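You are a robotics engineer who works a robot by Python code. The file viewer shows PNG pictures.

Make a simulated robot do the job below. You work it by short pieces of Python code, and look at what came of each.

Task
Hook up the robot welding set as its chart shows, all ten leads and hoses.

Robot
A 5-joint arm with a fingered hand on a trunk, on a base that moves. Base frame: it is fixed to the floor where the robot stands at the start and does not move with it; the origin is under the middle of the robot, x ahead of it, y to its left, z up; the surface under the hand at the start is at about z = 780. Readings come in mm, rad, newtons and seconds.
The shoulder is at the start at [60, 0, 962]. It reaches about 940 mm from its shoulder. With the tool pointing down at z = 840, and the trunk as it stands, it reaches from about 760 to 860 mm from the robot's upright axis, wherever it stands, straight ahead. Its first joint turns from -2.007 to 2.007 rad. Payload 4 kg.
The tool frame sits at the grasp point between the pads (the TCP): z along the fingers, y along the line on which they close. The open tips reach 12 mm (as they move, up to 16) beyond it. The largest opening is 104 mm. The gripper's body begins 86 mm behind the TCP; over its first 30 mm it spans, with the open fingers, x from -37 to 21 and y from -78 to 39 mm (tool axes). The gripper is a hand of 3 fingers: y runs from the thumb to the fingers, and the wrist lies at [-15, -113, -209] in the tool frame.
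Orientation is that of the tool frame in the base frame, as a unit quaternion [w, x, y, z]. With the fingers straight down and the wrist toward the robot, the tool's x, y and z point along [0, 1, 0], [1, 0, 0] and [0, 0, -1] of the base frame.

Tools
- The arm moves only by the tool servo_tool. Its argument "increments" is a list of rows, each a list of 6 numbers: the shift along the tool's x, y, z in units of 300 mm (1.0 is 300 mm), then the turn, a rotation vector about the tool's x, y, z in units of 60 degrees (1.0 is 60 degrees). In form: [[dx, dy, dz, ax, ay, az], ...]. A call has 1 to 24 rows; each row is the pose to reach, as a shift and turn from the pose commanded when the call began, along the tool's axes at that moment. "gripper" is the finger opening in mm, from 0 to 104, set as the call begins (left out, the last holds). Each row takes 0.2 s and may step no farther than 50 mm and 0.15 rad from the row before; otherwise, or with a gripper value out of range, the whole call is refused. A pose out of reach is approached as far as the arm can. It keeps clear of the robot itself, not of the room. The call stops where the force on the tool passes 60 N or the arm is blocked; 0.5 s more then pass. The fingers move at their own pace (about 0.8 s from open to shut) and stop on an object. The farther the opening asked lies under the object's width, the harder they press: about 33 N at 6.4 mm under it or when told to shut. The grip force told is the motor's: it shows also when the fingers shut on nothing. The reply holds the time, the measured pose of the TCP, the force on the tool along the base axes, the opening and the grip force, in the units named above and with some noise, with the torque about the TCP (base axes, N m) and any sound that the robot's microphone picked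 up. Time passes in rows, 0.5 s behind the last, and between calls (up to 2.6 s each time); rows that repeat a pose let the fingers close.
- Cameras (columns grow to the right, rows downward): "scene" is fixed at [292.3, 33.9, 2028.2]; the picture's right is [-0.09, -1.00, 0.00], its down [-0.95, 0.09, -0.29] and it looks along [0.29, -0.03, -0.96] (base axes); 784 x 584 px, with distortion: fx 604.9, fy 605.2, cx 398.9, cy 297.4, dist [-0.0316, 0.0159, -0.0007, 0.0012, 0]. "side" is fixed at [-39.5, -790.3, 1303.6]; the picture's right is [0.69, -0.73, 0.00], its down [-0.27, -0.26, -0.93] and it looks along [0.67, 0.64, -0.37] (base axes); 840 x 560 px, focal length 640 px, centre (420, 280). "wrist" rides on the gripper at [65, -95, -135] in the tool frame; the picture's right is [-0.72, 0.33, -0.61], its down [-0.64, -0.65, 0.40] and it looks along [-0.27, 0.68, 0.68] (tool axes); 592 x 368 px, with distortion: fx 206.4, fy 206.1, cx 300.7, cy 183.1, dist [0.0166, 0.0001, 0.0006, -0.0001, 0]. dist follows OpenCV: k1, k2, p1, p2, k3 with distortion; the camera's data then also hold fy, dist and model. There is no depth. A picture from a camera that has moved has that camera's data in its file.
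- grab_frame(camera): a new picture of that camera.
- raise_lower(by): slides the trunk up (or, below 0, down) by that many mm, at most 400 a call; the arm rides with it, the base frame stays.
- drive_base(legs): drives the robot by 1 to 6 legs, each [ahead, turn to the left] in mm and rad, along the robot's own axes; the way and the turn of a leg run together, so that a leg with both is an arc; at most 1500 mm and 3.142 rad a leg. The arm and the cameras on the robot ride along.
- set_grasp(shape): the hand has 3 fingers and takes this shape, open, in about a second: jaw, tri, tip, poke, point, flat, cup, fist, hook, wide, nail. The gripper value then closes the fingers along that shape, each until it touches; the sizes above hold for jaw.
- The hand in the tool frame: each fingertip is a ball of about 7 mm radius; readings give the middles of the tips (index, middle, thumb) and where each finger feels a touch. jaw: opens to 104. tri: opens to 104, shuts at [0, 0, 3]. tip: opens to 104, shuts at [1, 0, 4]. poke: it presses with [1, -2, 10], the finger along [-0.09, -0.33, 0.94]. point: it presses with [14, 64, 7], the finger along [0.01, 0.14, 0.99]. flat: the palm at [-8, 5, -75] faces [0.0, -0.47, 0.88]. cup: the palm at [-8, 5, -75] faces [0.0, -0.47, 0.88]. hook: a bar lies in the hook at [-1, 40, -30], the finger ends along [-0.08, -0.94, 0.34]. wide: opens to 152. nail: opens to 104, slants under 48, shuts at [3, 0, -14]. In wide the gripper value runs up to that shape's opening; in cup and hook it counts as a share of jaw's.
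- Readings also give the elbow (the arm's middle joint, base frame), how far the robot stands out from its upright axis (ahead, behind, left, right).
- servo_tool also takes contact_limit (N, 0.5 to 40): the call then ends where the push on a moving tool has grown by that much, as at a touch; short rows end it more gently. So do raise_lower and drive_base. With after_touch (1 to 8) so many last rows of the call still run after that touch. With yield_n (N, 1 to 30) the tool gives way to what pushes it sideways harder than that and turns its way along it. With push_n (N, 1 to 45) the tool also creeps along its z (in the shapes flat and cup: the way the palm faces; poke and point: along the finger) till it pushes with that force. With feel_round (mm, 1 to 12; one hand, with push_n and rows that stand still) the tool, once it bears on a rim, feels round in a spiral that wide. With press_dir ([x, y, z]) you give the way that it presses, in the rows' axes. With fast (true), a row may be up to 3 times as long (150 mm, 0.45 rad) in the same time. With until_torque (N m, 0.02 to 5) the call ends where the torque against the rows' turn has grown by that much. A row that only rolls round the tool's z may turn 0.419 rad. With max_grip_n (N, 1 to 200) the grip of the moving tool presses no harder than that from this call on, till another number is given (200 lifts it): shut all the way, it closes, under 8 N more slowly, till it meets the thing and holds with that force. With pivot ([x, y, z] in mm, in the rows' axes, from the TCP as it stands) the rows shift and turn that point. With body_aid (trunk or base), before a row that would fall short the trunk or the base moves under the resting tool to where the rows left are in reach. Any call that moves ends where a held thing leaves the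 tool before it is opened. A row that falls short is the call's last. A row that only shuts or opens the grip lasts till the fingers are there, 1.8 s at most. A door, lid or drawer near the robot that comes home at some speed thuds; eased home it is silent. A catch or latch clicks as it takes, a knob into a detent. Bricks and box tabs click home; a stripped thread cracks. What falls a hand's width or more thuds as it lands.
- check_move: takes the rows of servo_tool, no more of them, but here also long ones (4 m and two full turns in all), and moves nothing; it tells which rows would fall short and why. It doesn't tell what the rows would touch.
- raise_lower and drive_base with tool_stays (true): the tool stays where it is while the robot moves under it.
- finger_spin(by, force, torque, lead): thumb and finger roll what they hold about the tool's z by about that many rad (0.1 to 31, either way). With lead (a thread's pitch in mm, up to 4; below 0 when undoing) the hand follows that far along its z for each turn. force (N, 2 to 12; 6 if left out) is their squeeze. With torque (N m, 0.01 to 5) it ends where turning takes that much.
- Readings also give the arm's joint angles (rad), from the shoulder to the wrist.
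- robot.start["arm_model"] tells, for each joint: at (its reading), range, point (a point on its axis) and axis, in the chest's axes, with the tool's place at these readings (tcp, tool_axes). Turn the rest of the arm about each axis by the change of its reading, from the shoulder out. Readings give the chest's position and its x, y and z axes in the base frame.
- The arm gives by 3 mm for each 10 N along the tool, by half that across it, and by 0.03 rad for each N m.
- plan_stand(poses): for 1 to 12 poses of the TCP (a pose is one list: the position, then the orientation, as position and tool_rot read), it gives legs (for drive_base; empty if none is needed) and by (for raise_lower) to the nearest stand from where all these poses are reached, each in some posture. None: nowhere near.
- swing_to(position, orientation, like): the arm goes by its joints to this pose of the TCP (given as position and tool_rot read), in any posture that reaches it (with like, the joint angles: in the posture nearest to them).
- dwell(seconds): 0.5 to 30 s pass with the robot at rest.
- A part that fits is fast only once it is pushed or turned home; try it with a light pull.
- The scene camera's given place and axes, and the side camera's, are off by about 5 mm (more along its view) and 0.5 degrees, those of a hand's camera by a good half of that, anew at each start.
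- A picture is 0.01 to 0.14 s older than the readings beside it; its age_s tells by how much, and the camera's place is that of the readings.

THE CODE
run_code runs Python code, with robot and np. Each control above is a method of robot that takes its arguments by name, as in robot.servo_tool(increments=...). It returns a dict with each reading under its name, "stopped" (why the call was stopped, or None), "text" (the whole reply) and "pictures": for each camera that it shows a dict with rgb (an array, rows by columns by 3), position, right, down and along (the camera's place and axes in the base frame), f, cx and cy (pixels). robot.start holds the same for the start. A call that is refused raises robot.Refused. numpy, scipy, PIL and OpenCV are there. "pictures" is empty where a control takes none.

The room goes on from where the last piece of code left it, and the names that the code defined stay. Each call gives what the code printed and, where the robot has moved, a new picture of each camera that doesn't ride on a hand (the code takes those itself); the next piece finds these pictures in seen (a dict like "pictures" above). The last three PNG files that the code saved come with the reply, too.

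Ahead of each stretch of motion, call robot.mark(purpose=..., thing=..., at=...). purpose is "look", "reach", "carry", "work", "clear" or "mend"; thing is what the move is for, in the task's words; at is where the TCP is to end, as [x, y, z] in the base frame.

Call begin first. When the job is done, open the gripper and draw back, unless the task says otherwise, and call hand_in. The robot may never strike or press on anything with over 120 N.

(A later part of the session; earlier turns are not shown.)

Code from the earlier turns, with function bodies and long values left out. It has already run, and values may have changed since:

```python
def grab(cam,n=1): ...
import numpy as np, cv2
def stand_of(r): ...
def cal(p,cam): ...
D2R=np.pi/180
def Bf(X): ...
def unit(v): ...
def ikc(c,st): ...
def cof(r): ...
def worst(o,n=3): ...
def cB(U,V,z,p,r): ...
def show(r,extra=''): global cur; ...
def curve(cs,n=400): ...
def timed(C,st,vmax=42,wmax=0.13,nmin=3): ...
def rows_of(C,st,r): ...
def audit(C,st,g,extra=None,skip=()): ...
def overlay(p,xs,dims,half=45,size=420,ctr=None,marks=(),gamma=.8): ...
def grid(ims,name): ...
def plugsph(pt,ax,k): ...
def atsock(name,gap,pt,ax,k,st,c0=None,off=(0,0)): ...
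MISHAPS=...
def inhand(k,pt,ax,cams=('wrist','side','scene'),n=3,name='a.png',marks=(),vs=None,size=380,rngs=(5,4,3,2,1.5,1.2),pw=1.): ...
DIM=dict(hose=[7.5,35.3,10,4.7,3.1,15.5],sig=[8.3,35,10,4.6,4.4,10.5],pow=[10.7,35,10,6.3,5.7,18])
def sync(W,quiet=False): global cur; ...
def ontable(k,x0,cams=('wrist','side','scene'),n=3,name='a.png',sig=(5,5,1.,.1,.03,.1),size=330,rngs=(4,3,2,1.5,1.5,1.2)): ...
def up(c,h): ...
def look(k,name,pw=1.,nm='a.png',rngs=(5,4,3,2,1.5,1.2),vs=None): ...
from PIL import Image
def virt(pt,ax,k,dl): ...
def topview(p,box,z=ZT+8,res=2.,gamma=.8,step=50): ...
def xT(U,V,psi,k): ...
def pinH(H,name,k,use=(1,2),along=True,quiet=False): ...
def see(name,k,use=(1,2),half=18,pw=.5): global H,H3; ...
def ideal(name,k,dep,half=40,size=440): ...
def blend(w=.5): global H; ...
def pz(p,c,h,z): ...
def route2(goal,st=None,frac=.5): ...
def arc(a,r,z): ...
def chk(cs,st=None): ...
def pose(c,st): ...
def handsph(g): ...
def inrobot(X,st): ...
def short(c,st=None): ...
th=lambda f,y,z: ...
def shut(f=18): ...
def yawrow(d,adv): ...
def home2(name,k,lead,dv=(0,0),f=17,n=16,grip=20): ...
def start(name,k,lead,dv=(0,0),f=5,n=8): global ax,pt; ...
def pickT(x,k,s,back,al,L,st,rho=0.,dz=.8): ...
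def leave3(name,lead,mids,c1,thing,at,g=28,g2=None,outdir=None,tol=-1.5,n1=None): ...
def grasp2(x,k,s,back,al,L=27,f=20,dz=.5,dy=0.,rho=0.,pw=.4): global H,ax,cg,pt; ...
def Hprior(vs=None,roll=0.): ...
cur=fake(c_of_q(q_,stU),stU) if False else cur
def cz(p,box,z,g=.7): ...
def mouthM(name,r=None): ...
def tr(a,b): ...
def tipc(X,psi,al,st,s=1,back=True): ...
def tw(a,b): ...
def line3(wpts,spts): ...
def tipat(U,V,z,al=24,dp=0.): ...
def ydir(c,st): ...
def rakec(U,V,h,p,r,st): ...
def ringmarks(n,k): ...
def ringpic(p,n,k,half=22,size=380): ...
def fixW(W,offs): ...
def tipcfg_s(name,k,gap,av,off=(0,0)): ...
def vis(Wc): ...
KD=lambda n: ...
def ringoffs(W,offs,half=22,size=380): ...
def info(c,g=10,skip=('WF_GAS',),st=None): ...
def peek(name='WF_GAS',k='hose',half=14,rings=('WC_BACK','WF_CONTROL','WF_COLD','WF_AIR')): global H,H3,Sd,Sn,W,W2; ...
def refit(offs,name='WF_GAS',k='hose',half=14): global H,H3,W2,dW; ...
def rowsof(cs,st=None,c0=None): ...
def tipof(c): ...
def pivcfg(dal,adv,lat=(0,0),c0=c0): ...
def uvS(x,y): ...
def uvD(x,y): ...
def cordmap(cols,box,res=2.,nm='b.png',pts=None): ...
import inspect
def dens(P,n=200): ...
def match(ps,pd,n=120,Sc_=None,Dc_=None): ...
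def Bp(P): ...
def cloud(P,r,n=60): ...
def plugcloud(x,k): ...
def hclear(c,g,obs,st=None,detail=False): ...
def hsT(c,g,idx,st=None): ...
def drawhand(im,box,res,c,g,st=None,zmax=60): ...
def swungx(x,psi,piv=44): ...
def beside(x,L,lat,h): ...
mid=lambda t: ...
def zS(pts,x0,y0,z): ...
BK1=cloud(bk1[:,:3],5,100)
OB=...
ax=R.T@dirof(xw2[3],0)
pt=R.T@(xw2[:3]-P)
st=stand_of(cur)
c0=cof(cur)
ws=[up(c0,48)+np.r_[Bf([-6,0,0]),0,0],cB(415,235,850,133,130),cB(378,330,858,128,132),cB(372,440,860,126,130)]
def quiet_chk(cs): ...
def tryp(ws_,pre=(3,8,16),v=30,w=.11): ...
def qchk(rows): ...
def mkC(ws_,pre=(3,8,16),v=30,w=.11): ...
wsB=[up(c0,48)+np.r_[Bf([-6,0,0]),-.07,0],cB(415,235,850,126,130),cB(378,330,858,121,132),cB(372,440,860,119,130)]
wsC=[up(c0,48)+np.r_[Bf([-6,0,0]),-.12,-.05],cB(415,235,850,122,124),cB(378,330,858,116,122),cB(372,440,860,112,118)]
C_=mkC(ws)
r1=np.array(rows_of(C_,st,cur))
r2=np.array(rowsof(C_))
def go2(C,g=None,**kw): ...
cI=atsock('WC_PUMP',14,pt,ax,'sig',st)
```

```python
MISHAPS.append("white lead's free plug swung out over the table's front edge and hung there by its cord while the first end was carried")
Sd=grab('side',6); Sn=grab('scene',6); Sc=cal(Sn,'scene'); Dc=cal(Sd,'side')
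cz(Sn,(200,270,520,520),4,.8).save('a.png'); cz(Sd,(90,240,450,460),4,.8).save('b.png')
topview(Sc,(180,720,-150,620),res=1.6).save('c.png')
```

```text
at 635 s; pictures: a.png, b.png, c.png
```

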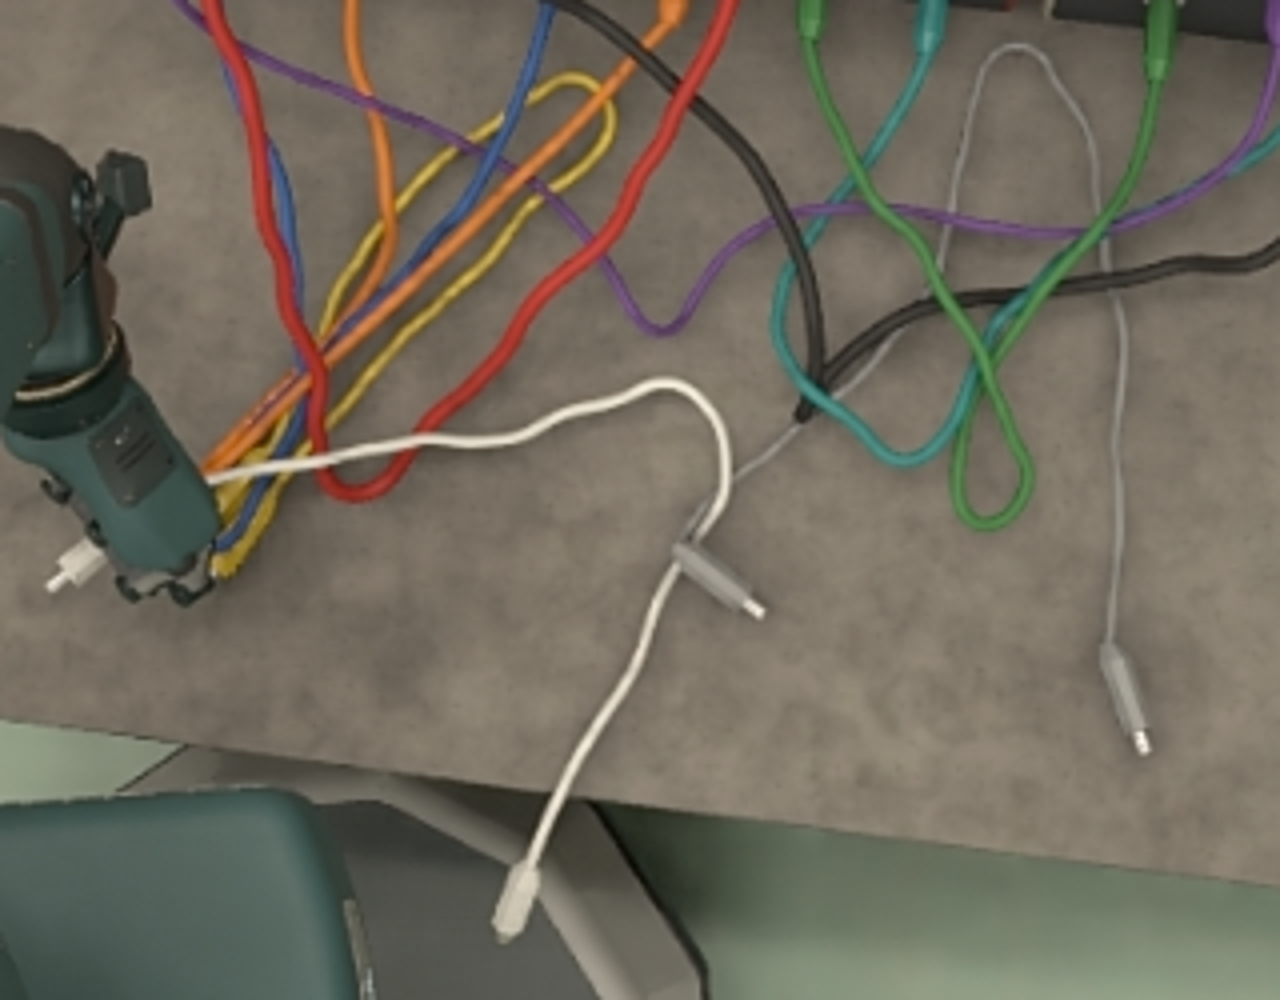

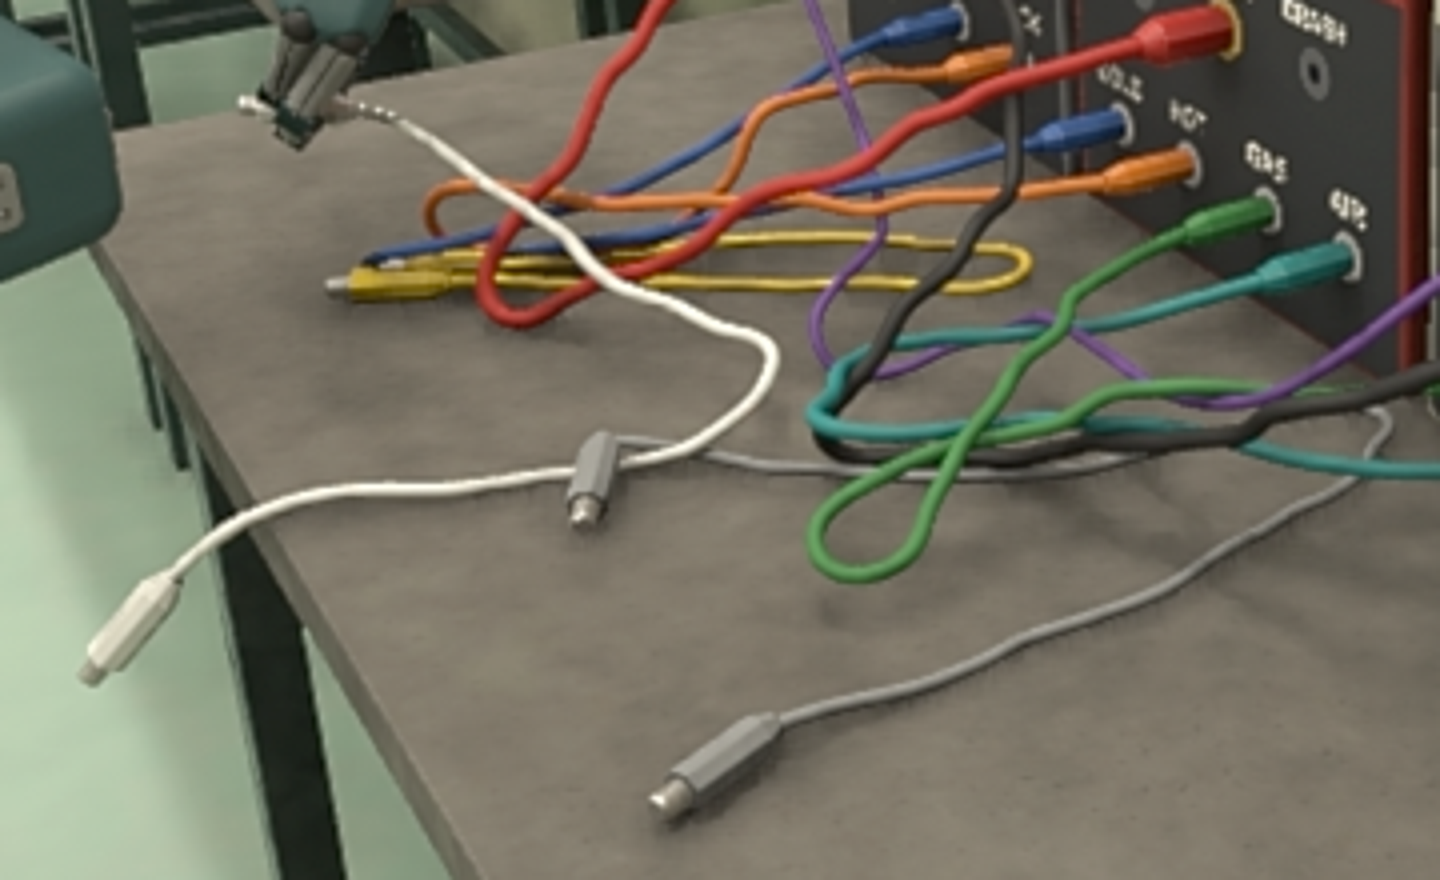

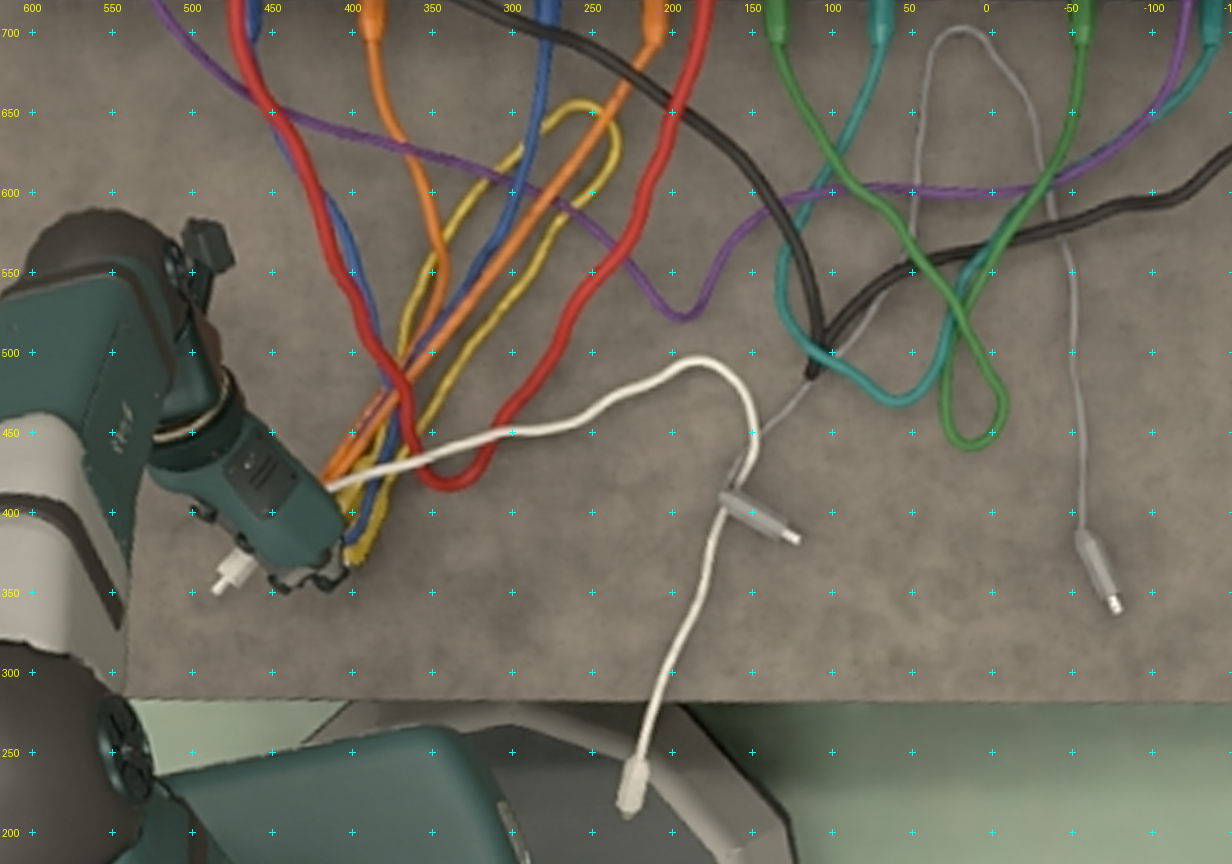

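```python
a_=unit(np.array([-.85,.03,.52])); ax=a_; pt=np.array([3.1,-2.1,-14.2])+ax*28.5
st=stand_of(cur); c0=cof(cur)
cI=atsock('WC_PUMP',16,pt,ax,'sig',st); print(info(cI,12,()))
ws=[cB(410,465,885,104,75),cB(475,495,895,82,5),cB(550,520,880,67,-52),cB(625,535,850,62,-80),cI]
C=list(timed(curve([c0]+ws),st,34,.135)); print(len(C))
print([min((v[0],k) for k,v in hclear(c,16,OB).items()) for c in C[::2]])
print(worst(audit(C,st,12,plugsph(pt,ax,'sig'))[0]),[round(np.degrees(-ikc(c,st)[0][0])) for c in C[::3]])
print(qchk(rowsof(C[:24])),qchk(rowsof(C[::2])))
```

```text
(array([677.7, 536.8, 830.9,  62.3, -85.5]), 're 553 m 0.23', [('PS', 36.4), ('table', 40.1), ('tips', 46.5)])
33
[(61.7, 'redP'), (74.3, 'redP'), (64.5, 'redP'), (52.8, 'redP'), (46.6, 'redP'), (46.8, 'redP'), (47.4, 'redP'), (55.5, 'redP'), (69.8, 'redP'), (87.3, 'redP'), (104.5, 'redP'), (103.2, 'redP'), (98.5, 'redP'), (97.9, 'redP'), (104.2, 'redP'), (101.1, 'redP'), (93.3, 'redP')]
[('PS', 13.6), ('table', 40.1), ('tips', 46.5)] [93, 92, 92, 92, 93, 95, 97, 98, 100, 101, 100]
every row is in reach would fall short: row 14, 15, 16, 17 (row 14: the arm can't take that pose from this posture; short by 26.0 mm and 6.004 rad; another posture of the a
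at 635 s; pictures: scene, side
```

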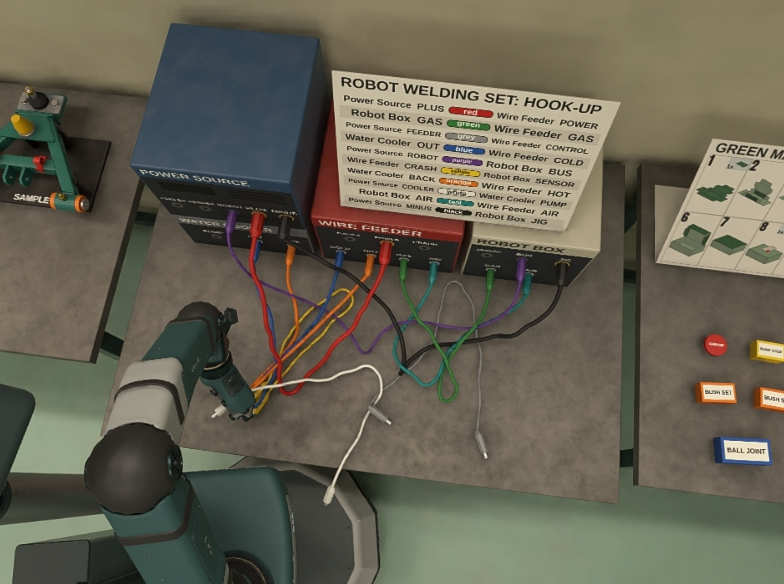

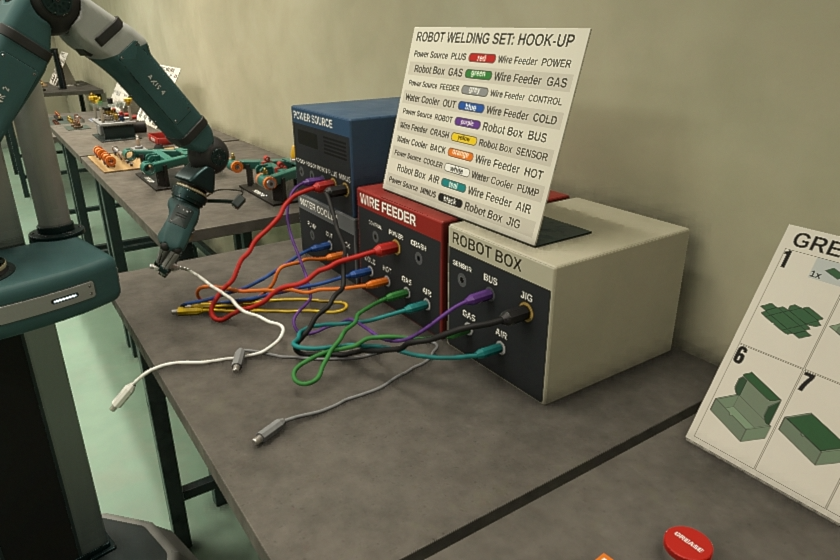

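```python
go2(C[:18]); print(cur['fingertips'])
W=grab('wrist',3); Image.fromarray(np.asarray(W['rgb'])).resize((1184,736),Image.BICUBIC).save('a.png')
```

```text
t 639.3 stop None c [474.18 493.56 893.    83.54   8.06] st [  48.43  399.53  -78.48 1056.5 ] F [-1.12  0.47 -0.8 ] g 8.7 9.2 
    touch : [[1.3, 5.4, -10.7], None, [-1.2, -9.1, -10.1]]
    joints allow a turn about the tool's z of : [0.0, 0.0]
[[4.1, 11.2, -12.9], [-8.5, -3.1, -58.5], [1.1, -15.2, -14.5]]
at 639 s; pictures: scene, side, a.png
```

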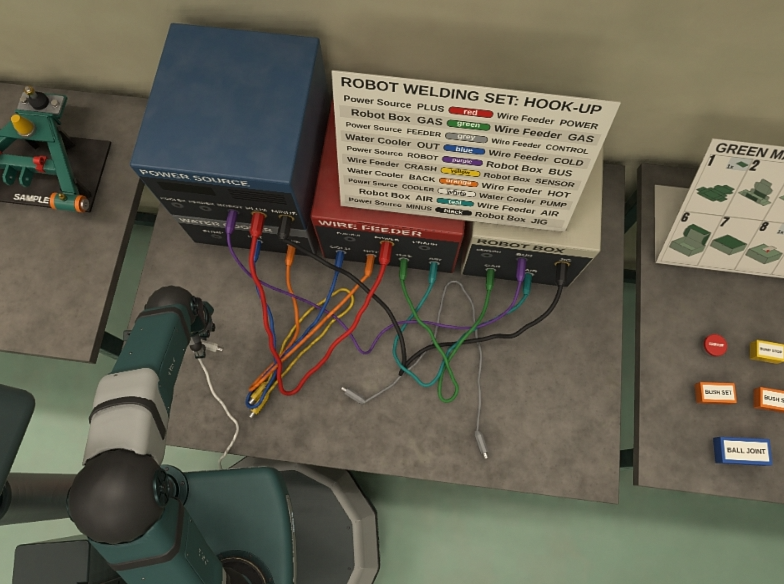

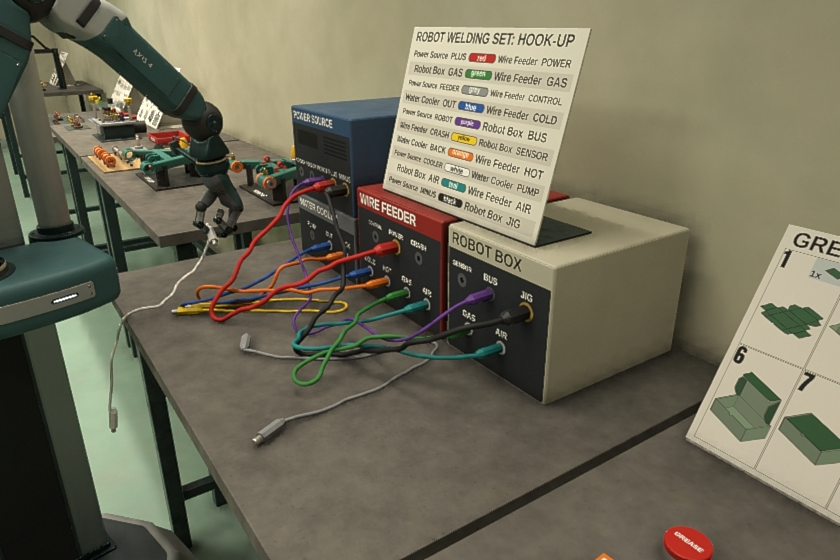

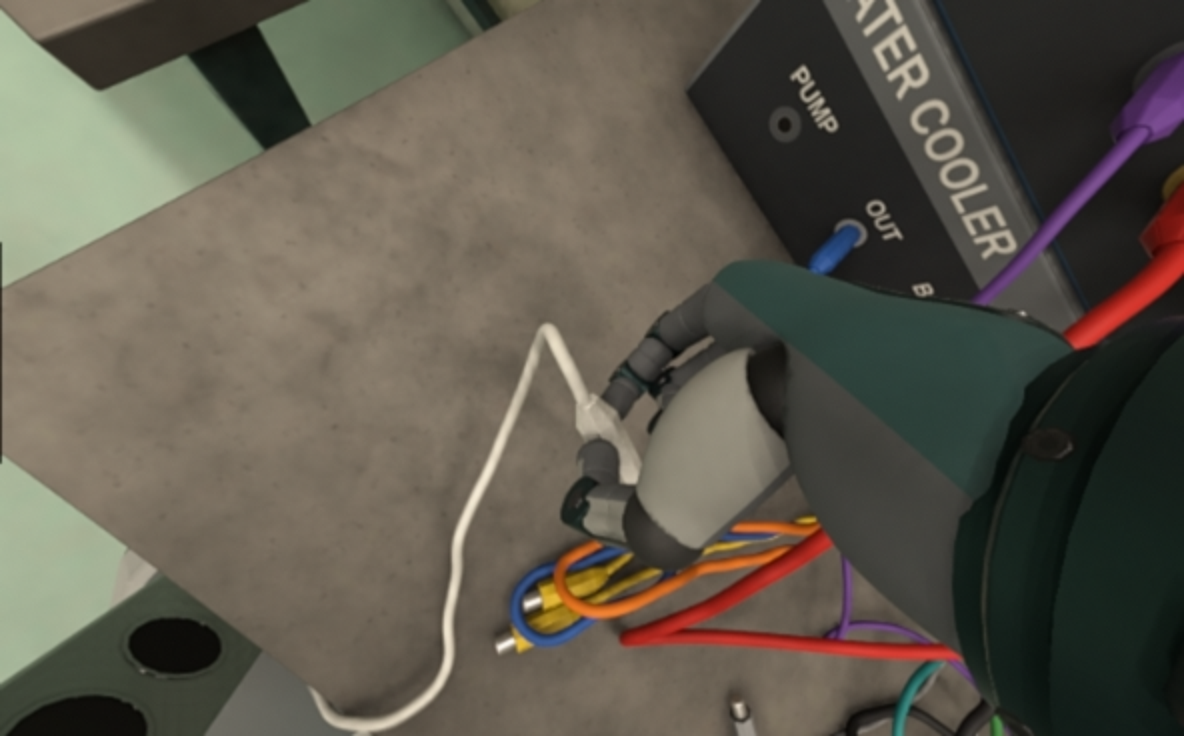

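```python
go2(C[18:]); print(cur['fingertips'])
H3=H=look('sig','WC_PUMP',pw=.4)
```

```text
t 645.6 stop None c [678.08 535.64 831.5   61.87 -85.65] st [  48.23  399.49  -78.48 1056.5 ] F [-0.84 -0.38 -0.7 ] g 8.5 9.0 
    touch : [[1.1, 6.0, -9.7], None, [2.2, -9.7, -10.6]]
    joints allow a turn about the tool's z of : [0.0, -0.175]
[[4.1, 11.2, -12.9], [-8.5, -3.1, -58.5], [4.4, -15.1, -13.7]]
  no rings
  fit face [694.81 538.2  842.96] az -2.1 el 5.0 roll -26 n [50, 38, 29] med 0.53 sd [0.23 0.26 0.29] [0.46 0.61] 
  in hand [-21.38  -3.74  -0.79] [-0.88, -0.04, 0.473] offset y,out [-0.66 -1.11] L 28.5
  tip-socket [-17.29  -2.69   3.15] ang [-1.87  5.03]
at 647 s; pictures: scene, side, a.png
```

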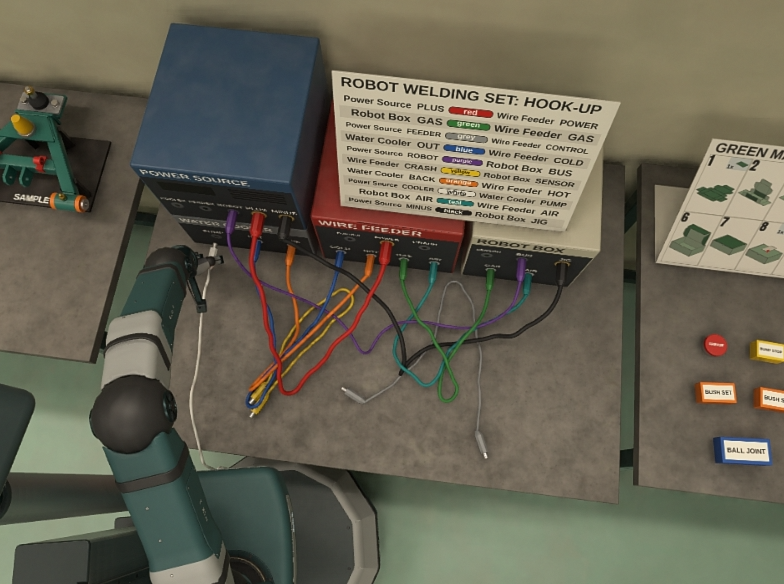

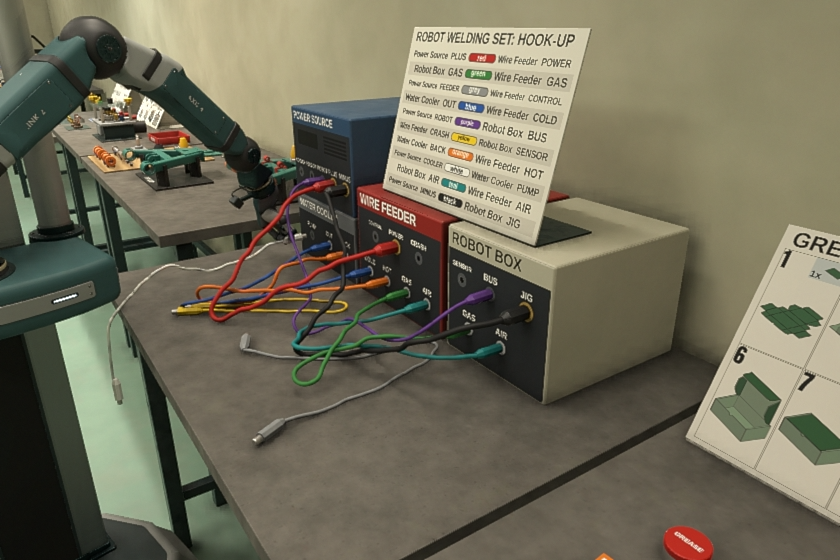

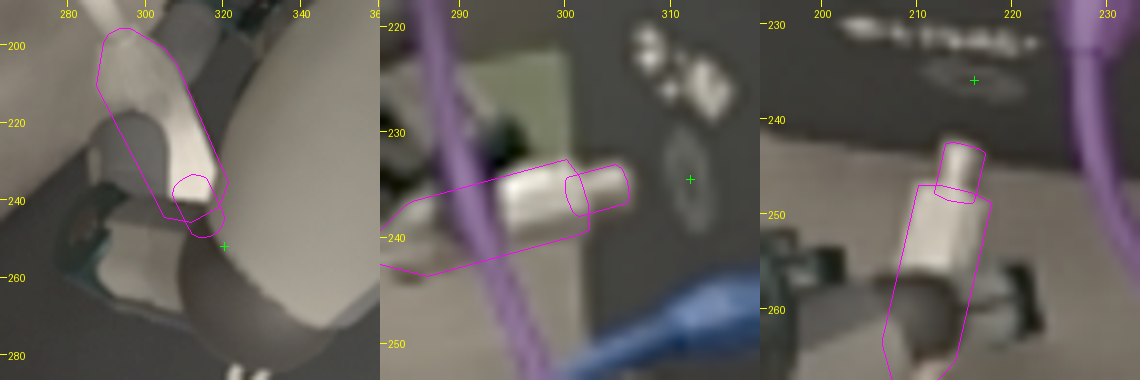

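```python
sync(H3[3][0][0]); H3=H=look('sig','WC_PUMP',pw=.4,nm=None); H=pinH(H3,'WC_PUMP','sig'); H=blend(.5)
def approach2(name,k,dl=0.,gap=3.,use=(1,2),half=16):
    global pt,ax
    pt,ax=H[0],H[1]; sync(H[3][0][0],True); st=stand_of(cur); c0=cof(cur); ptv,axv=virt(pt,ax,k,dl)
    cp=atsock(name,gap,ptv,axv,k,st,c0=c0); print(info(cp,12,(name,)),info(atsock(name,-DIM[k][5],ptv,axv,k,st,c0=c0),12,(name,)))
    n=max(3,int(np.ceil(np.linalg.norm(cp[3:]-c0[3:])/.06)))
    ts=[(1-np.cos(np.pi*(i+1)/n))/2 for i in range(n)]
    go2([c0+(cp-c0)*t for t in ts]); return see(name,k,use,half)
e=approach2('WC_PUMP','sig'); print(e)
```

```text
sync [-0.94  0.33 -0.98]
  no rings
  fit face [694.92 539.36 842.78] az -0.5 el 4.2 roll -26 n [51, 35, 31] med 0.61 sd [0.24 0.29 0.31] [0.5 0.6] 
  in hand [-21.66  -2.68  -0.8 ] [-0.881, -0.009, 0.472] offset y,out [-0.49 -1.21] L 28.7
  tip-socket [-17.16  -1.21   2.81] ang [-0.3   4.23]
  stripe [-0.1   0.02  0.02 -0.01  0.03] th -69
  stripe [-0.03  0.02  0.   -0.02  0.  ] th -20
  pin shift [-0.    0.    0.01]
  pin total shift [-0.22 -0.48 -0.45]
  tip-socket [-17.38  -1.69   2.37] ang [-0.3   4.23]
(array([690.4, 537.1, 830.5,  66.6, -86.2]), 're 582 m 0.23', [('PS', 23.1), ('table', 39.4), ('PS_ROBOT', 44.4)]) (array([705.2, 537. , 830.5,  66.7, -86.6]), 're 596 m 0.24', [('PS', 8.3), ('table', 39.3), ('PS_ROBOT', 41.6)])
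t 651.5 stop None c [691.36 536.23 830.2   66.56 -86.14] st [  48.33  399.51  -78.48 1056.5 ] F [ 0.71  0.05 -0.2 ] g 8.7 9.4 
    touch : [[2.3, 7.0, -12.2], None, [1.3, -9.3, -11.8]]
    joints allow a turn about the tool's z of : [0.0, -0.175]
  no rings
  fit face [709.49 540.32 840.32] az 2.0 el -0.4 roll -29 n [57, 22, 21] med 0.47 sd [0.32 0.25 0.39] [0.45 0.88] 
  in hand [-21.09  -2.22  -2.79] [-0.888, 0.031, 0.459] offset y,out [-1.52 -0.99] L 26.6
  tip-socket [-2.57  0.32 -0.61] ang [ 2.19 -0.42]
  stripe [-0.26  0.19  0.18 -0.01 -0.11] th -71
  stripe [ 0.07  0.05 -0.04 -0.05 -0.04] th -20
  pin shift [-0.  0.  0.]
  pin total shift [ 0.47  0.75 -1.07]
  tip-socket [-2.11  1.08 -1.68] ang [ 2.19 -0.42]
[-2.11  1.08 -1.68]
at 652 s; pictures: scene, side, a.png
```

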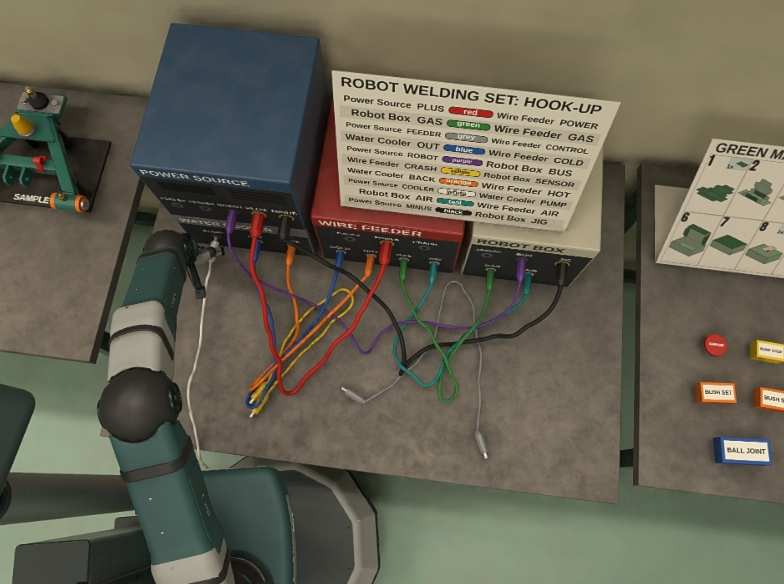

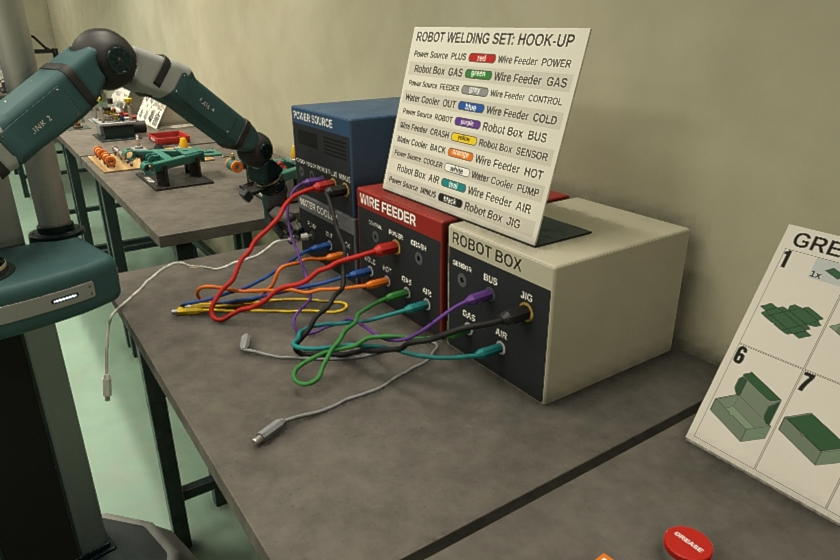

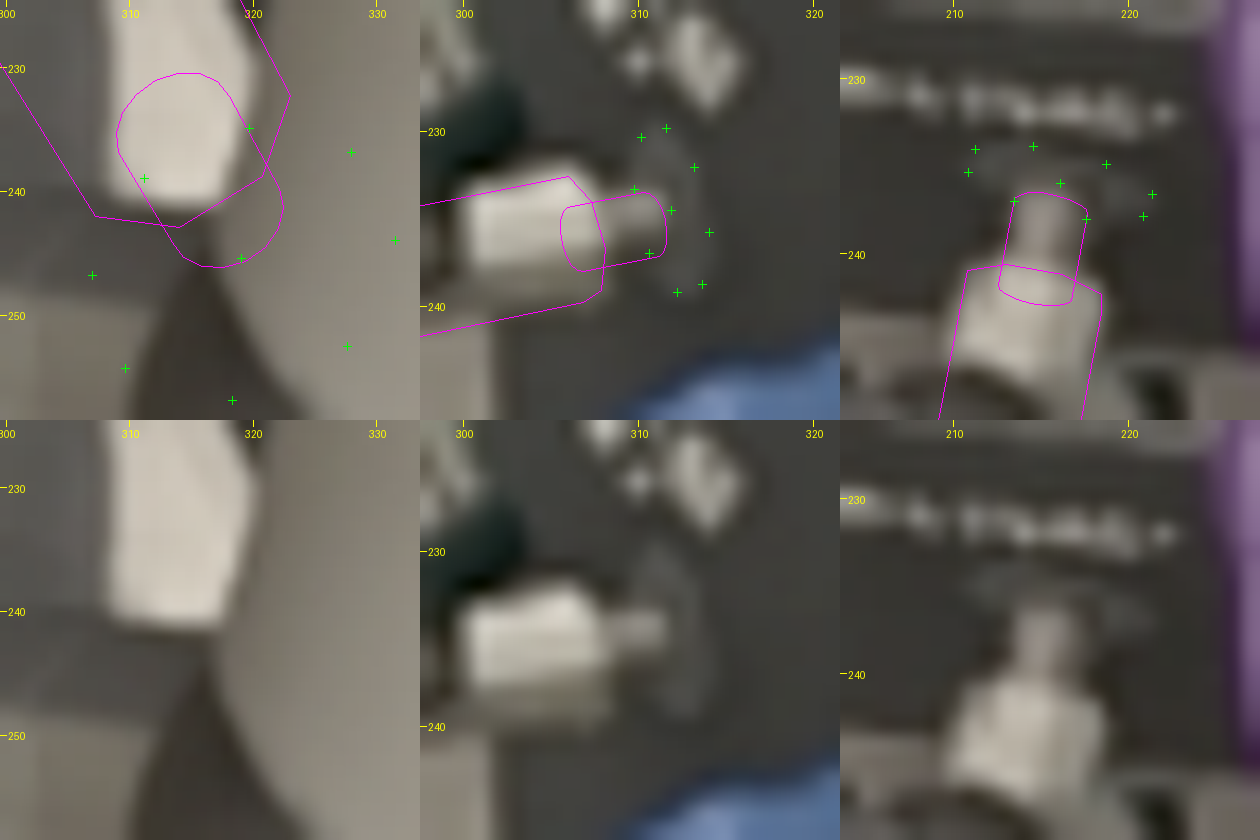

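```python
H=blend(.4)
e=start('WC_PUMP','sig','white',dv=(-.5,.9),f=5); ideal('WC_PUMP','sig',e[0]); print(mouthM('WC_PUMP'))
```

```text
t 652.2 stop None c [690.91 535.93 830.3   66.45 -86.17] st [  48.33  399.51  -78.48 1056.5 ] F [-0.21 -0.45  0.6 ] g 8.7 8.6 
    touch : [[2.1, 6.6, -12.2], None, [1.5, -8.5, -11.7]]
    joints allow a turn about the tool's z of : [0.0, -0.175]
t 654.3 stop None c [697.28 534.84 830.6   66.42 -86.34] st [  48.16  399.37  -78.48 1056.5 ] F [-0.2 -2.4  2.3] g 8.7 19.9 
    touch : [[3.3, 6.9, -11.9], None, [0.9, -8.5, -9.2]]
    joints allow a turn about the tool's z of : [0.0, -0.175]
from [-2.39  0.63 -1.04] to [ 3.38 -0.7   2.42] F -0.2
  no rings
(array([-0.2, -2.4,  2.3]), array([-0.  ,  0.05,  0.01]))
at 655 s; pictures: scene, side, a.png
```

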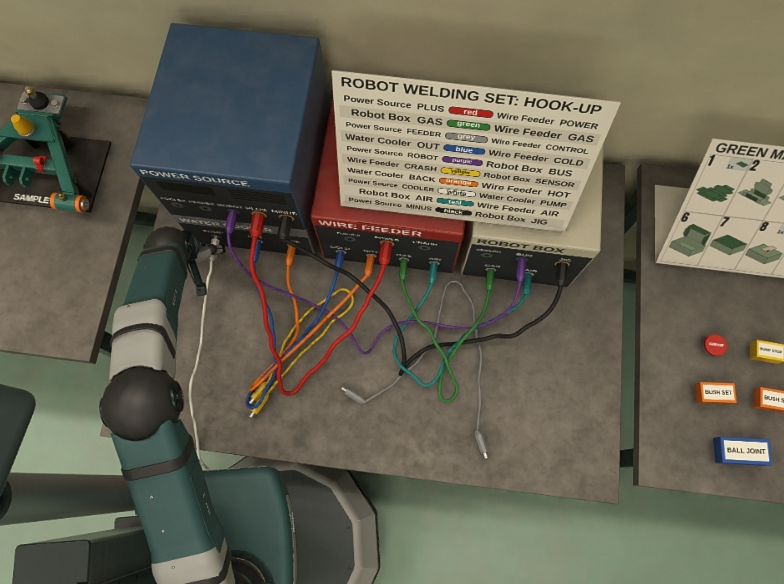

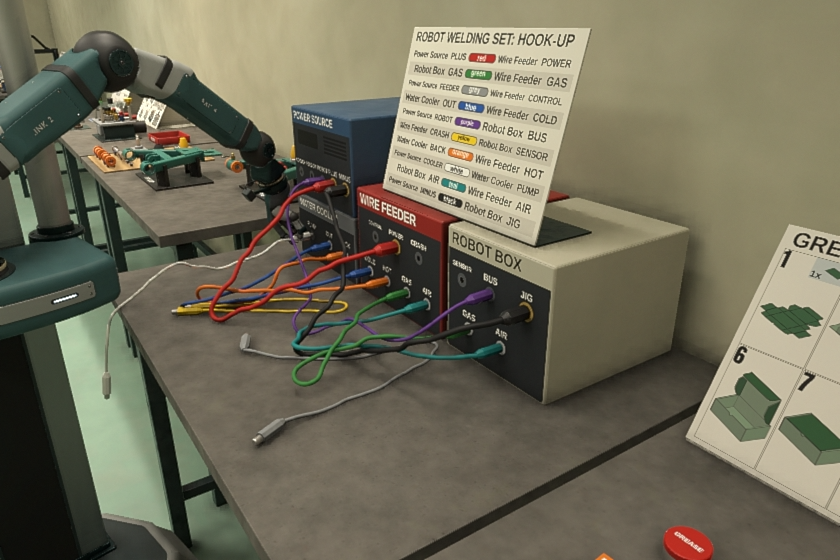

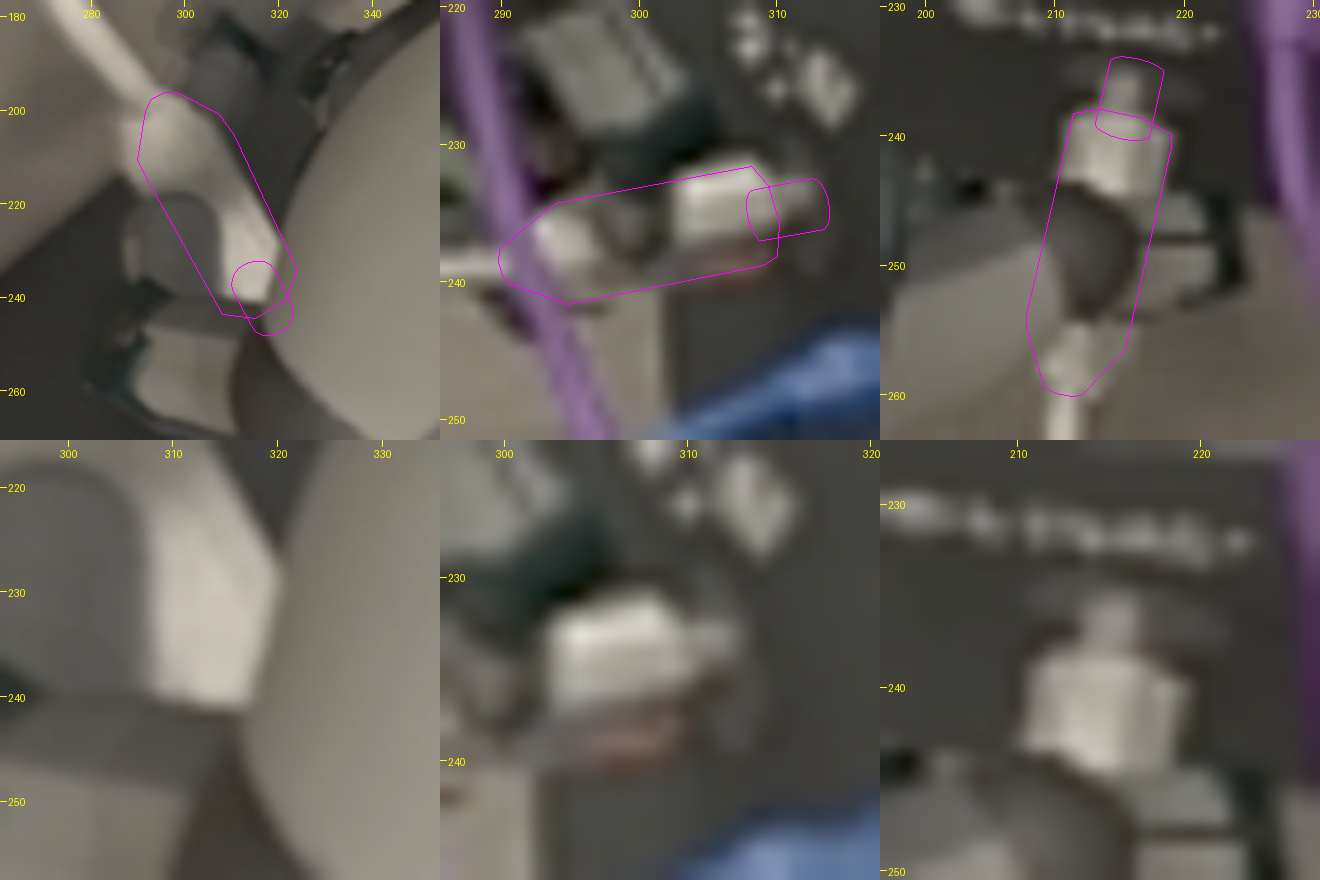

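```python
ok=home2('WC_PUMP','sig','white',(-.5,.4),f=17,n=13,grip=24); print(ok,mouthM('WC_PUMP'))
ideal('WC_PUMP','sig',11.8)
```

```text
t 657.9 stop None c [707.38 534.45 829.2   67.07 -86.44] st [  47.1   400.47  -78.48 1056.7 ] F [-15.69  -1.22  -3.8 ] g 8.2 23.7 
    mean force : [-12.37, 2.2, -2.9]
    touch : [[1.2, 5.6, -10.3], None, [2.9, -8.7, -14.0]]
    joints allow a turn about the tool's z of : [0.0, -0.175]
    heard : snap
depth [12.93 -0.58 -0.77] [[3.1, 10.9, -13.1], [-8.5, -3.1, -58.5], [3.1, -14.3, -14.7]]
True (array([-15.69,  -1.22,  -3.8 ]), array([-0.06,  0.1 ,  0.09]))
  no rings
at 658 s; pictures: scene, side, a.png
```

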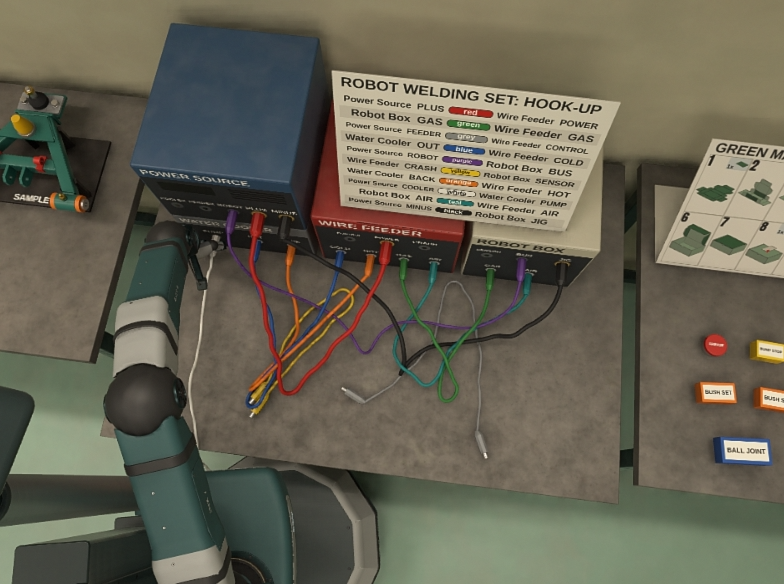

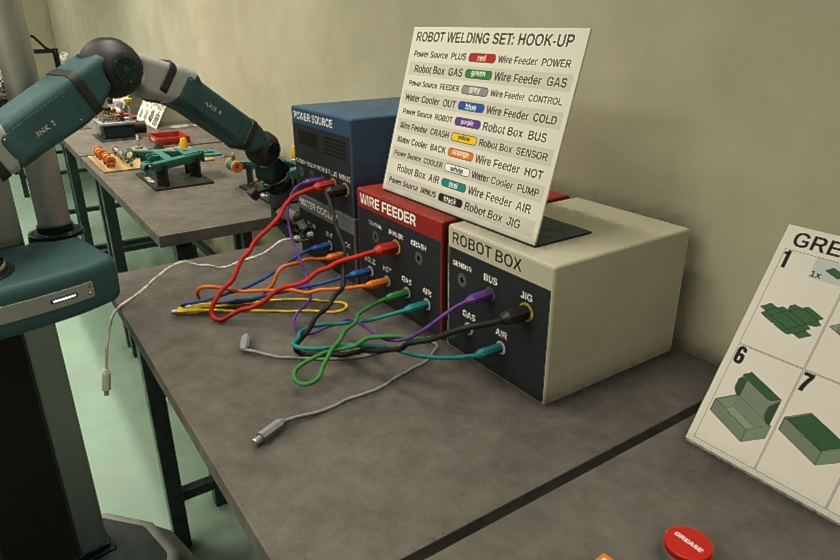

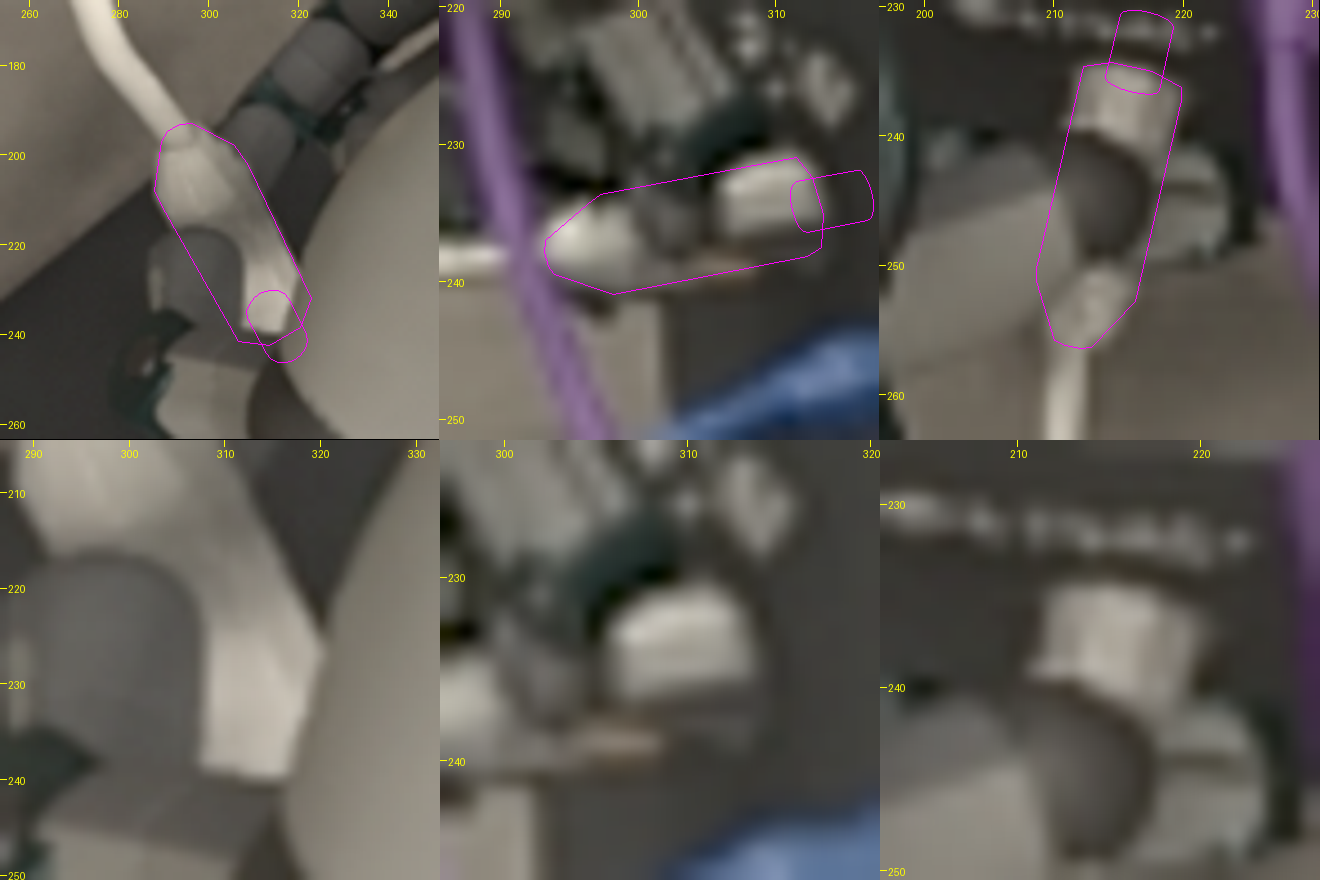

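```python
Sd=grab('side',8); Sn=grab('scene',8); Sc=cal(Sn,'scene'); Dc=cal(Sd,'side')
topview(Sc,(280,720,-150,480),res=2).save('b.png'); cz(Sd,(200,290,460,460),5,.8).save('c.png')
xg1=ontable('sig',xT(442,212,62,'sig'),cams=('side','scene'),n=6,sig=(8,8,1,.2,.03,.2),rngs=(6,4,3,2,1.5,1.2),name=None); xg2=ontable('sig',xT(350,-72,205,'sig'),cams=('side','scene'),n=6,sig=(8,8,1,.2,.03,.2),rngs=(6,4,3,2,1.5,1.2),name=None)
grid([[overlay(p,[x],[DIM['sig']],size=320) for x in (xg1,xg2) for p in (Dc,Sc)]],'a.png')
st=stand_of(cur); OB['blk1']=BK1
for s in (1,-1):
  for al in (5,15,25,35):
    a=np.array([s*np.cos(al*D2R),0,np.sin(al*D2R)]); p_=np.array([3,-1.5,-14.5])+28*a
    c=atsock('WF_CONTROL',-11.8,p_,a,'sig',st); print(s,al,info(c,12,('WF_CONTROL',)),info(c,26,('WF_CONTROL',))[2][0],hclear(c,16,{'blk':BK1,'red':OB['red'],'redP':OB['redP']}))
```

```text
fit face [436.08 219.85 787.75] az 71.1 el 2.1 roll -5 n [26, 24] med 0.87 sd [0.34 0.41 0.51] [0.82 1.72] 
  fit face [353.16 -68.83 785.76] az -153.3 el 2.7 roll -3 n [49, 27] med 0.46 sd [0.37 0.27 0.25] [0.55 0.62] 
1 5 (array([692.9, 252.5, 903.2,  85.9,  81.9]), 're 618 m 0.74', [('WF_POWER', 7.6), ('chart', 8.0), ('WF', 13.7)]) ('WF_POWER', 4.3) {'blk': (26.8, 13), 'red': (14.5, 28), 'redP': (131.3, 16)}
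1 15 (array([695.5, 252.4, 903.1,  77.8,  88. ]), 're 583 m 0.78', [('WF_POWER', 8.1), ('WF', 19.9), ('chart', 32.7)]) ('WF_POWER', 4.6) {'blk': (25.2, 1), 'red': (13.9, 10), 'redP': (130.9, 16)}
1 25 (array([698.1, 252.2, 903.4,  69.9,  94.2]), 're 550 m 0.78', [('WF_POWER', 8.1), ('WF', 20.5), ('WF_HOT', 47.3)]) ('WF_POWER', 4.9) {'blk': (17.3, 30), 'red': (12.0, 10), 'redP': (130.7, 16)}
1 35 (array([700.5, 252. , 904.2,  62.2, 101. ]), 're 520 m 0.77', [('WF_POWER', 8.1), ('WF', 21.0), ('WF_HOT', 44.2)]) ('WF_POWER', 5.0) {'blk': (5.3, 30), 'red': (11.1, 10), 'redP': (130.7, 16)}
-1 5 (array([698.8, 237.5, 903.8,  86. , -98.8]), 're 646 m 0.46', [('WF', -7.7), ('PS', 1.2), ('chart', 25.6)]) ('WF', -7.7) {'blk': (1.4, 12), 'red': (44.2, 16), 'redP': (80.1, 35)}
-1 15 (array([ 701.2,  237.8,  904.8,   78. , -104.9]), 're 611 m 0.69', [('WF', 4.8), ('PS', 10.1), ('PS_MINUS', 26.7)]) ('WF', 4.8) {'blk': (-8.5, 12), 'red': (45.1, 16), 'redP': (77.7, 30)}
-1 25 (array([ 703.4,  238.1,  906.1,   70.2, -111.6]), 're 577 m 0.69', [('WF', 8.0), ('PS', 21.8), ('PS_MINUS', 27.1)]) ('WF', 8.0) {'blk': (-17.1, 35), 'red': (46.4, 16), 'redP': (75.8, 30)}
-1 35 (array([ 705.4,  238.7,  907.8,   62.6, -119. ]), 're 545 m 0.68', [('WF', 11.5), ('PS_MINUS', 30.1), ('PS', 33.4)]) ('WF', 11.5) {'blk': (-18.4, 30), 'red': (48.3, 16), 'redP': (76.3, 30)}
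at 658 s; pictures: b.png, c.png, a.png
```

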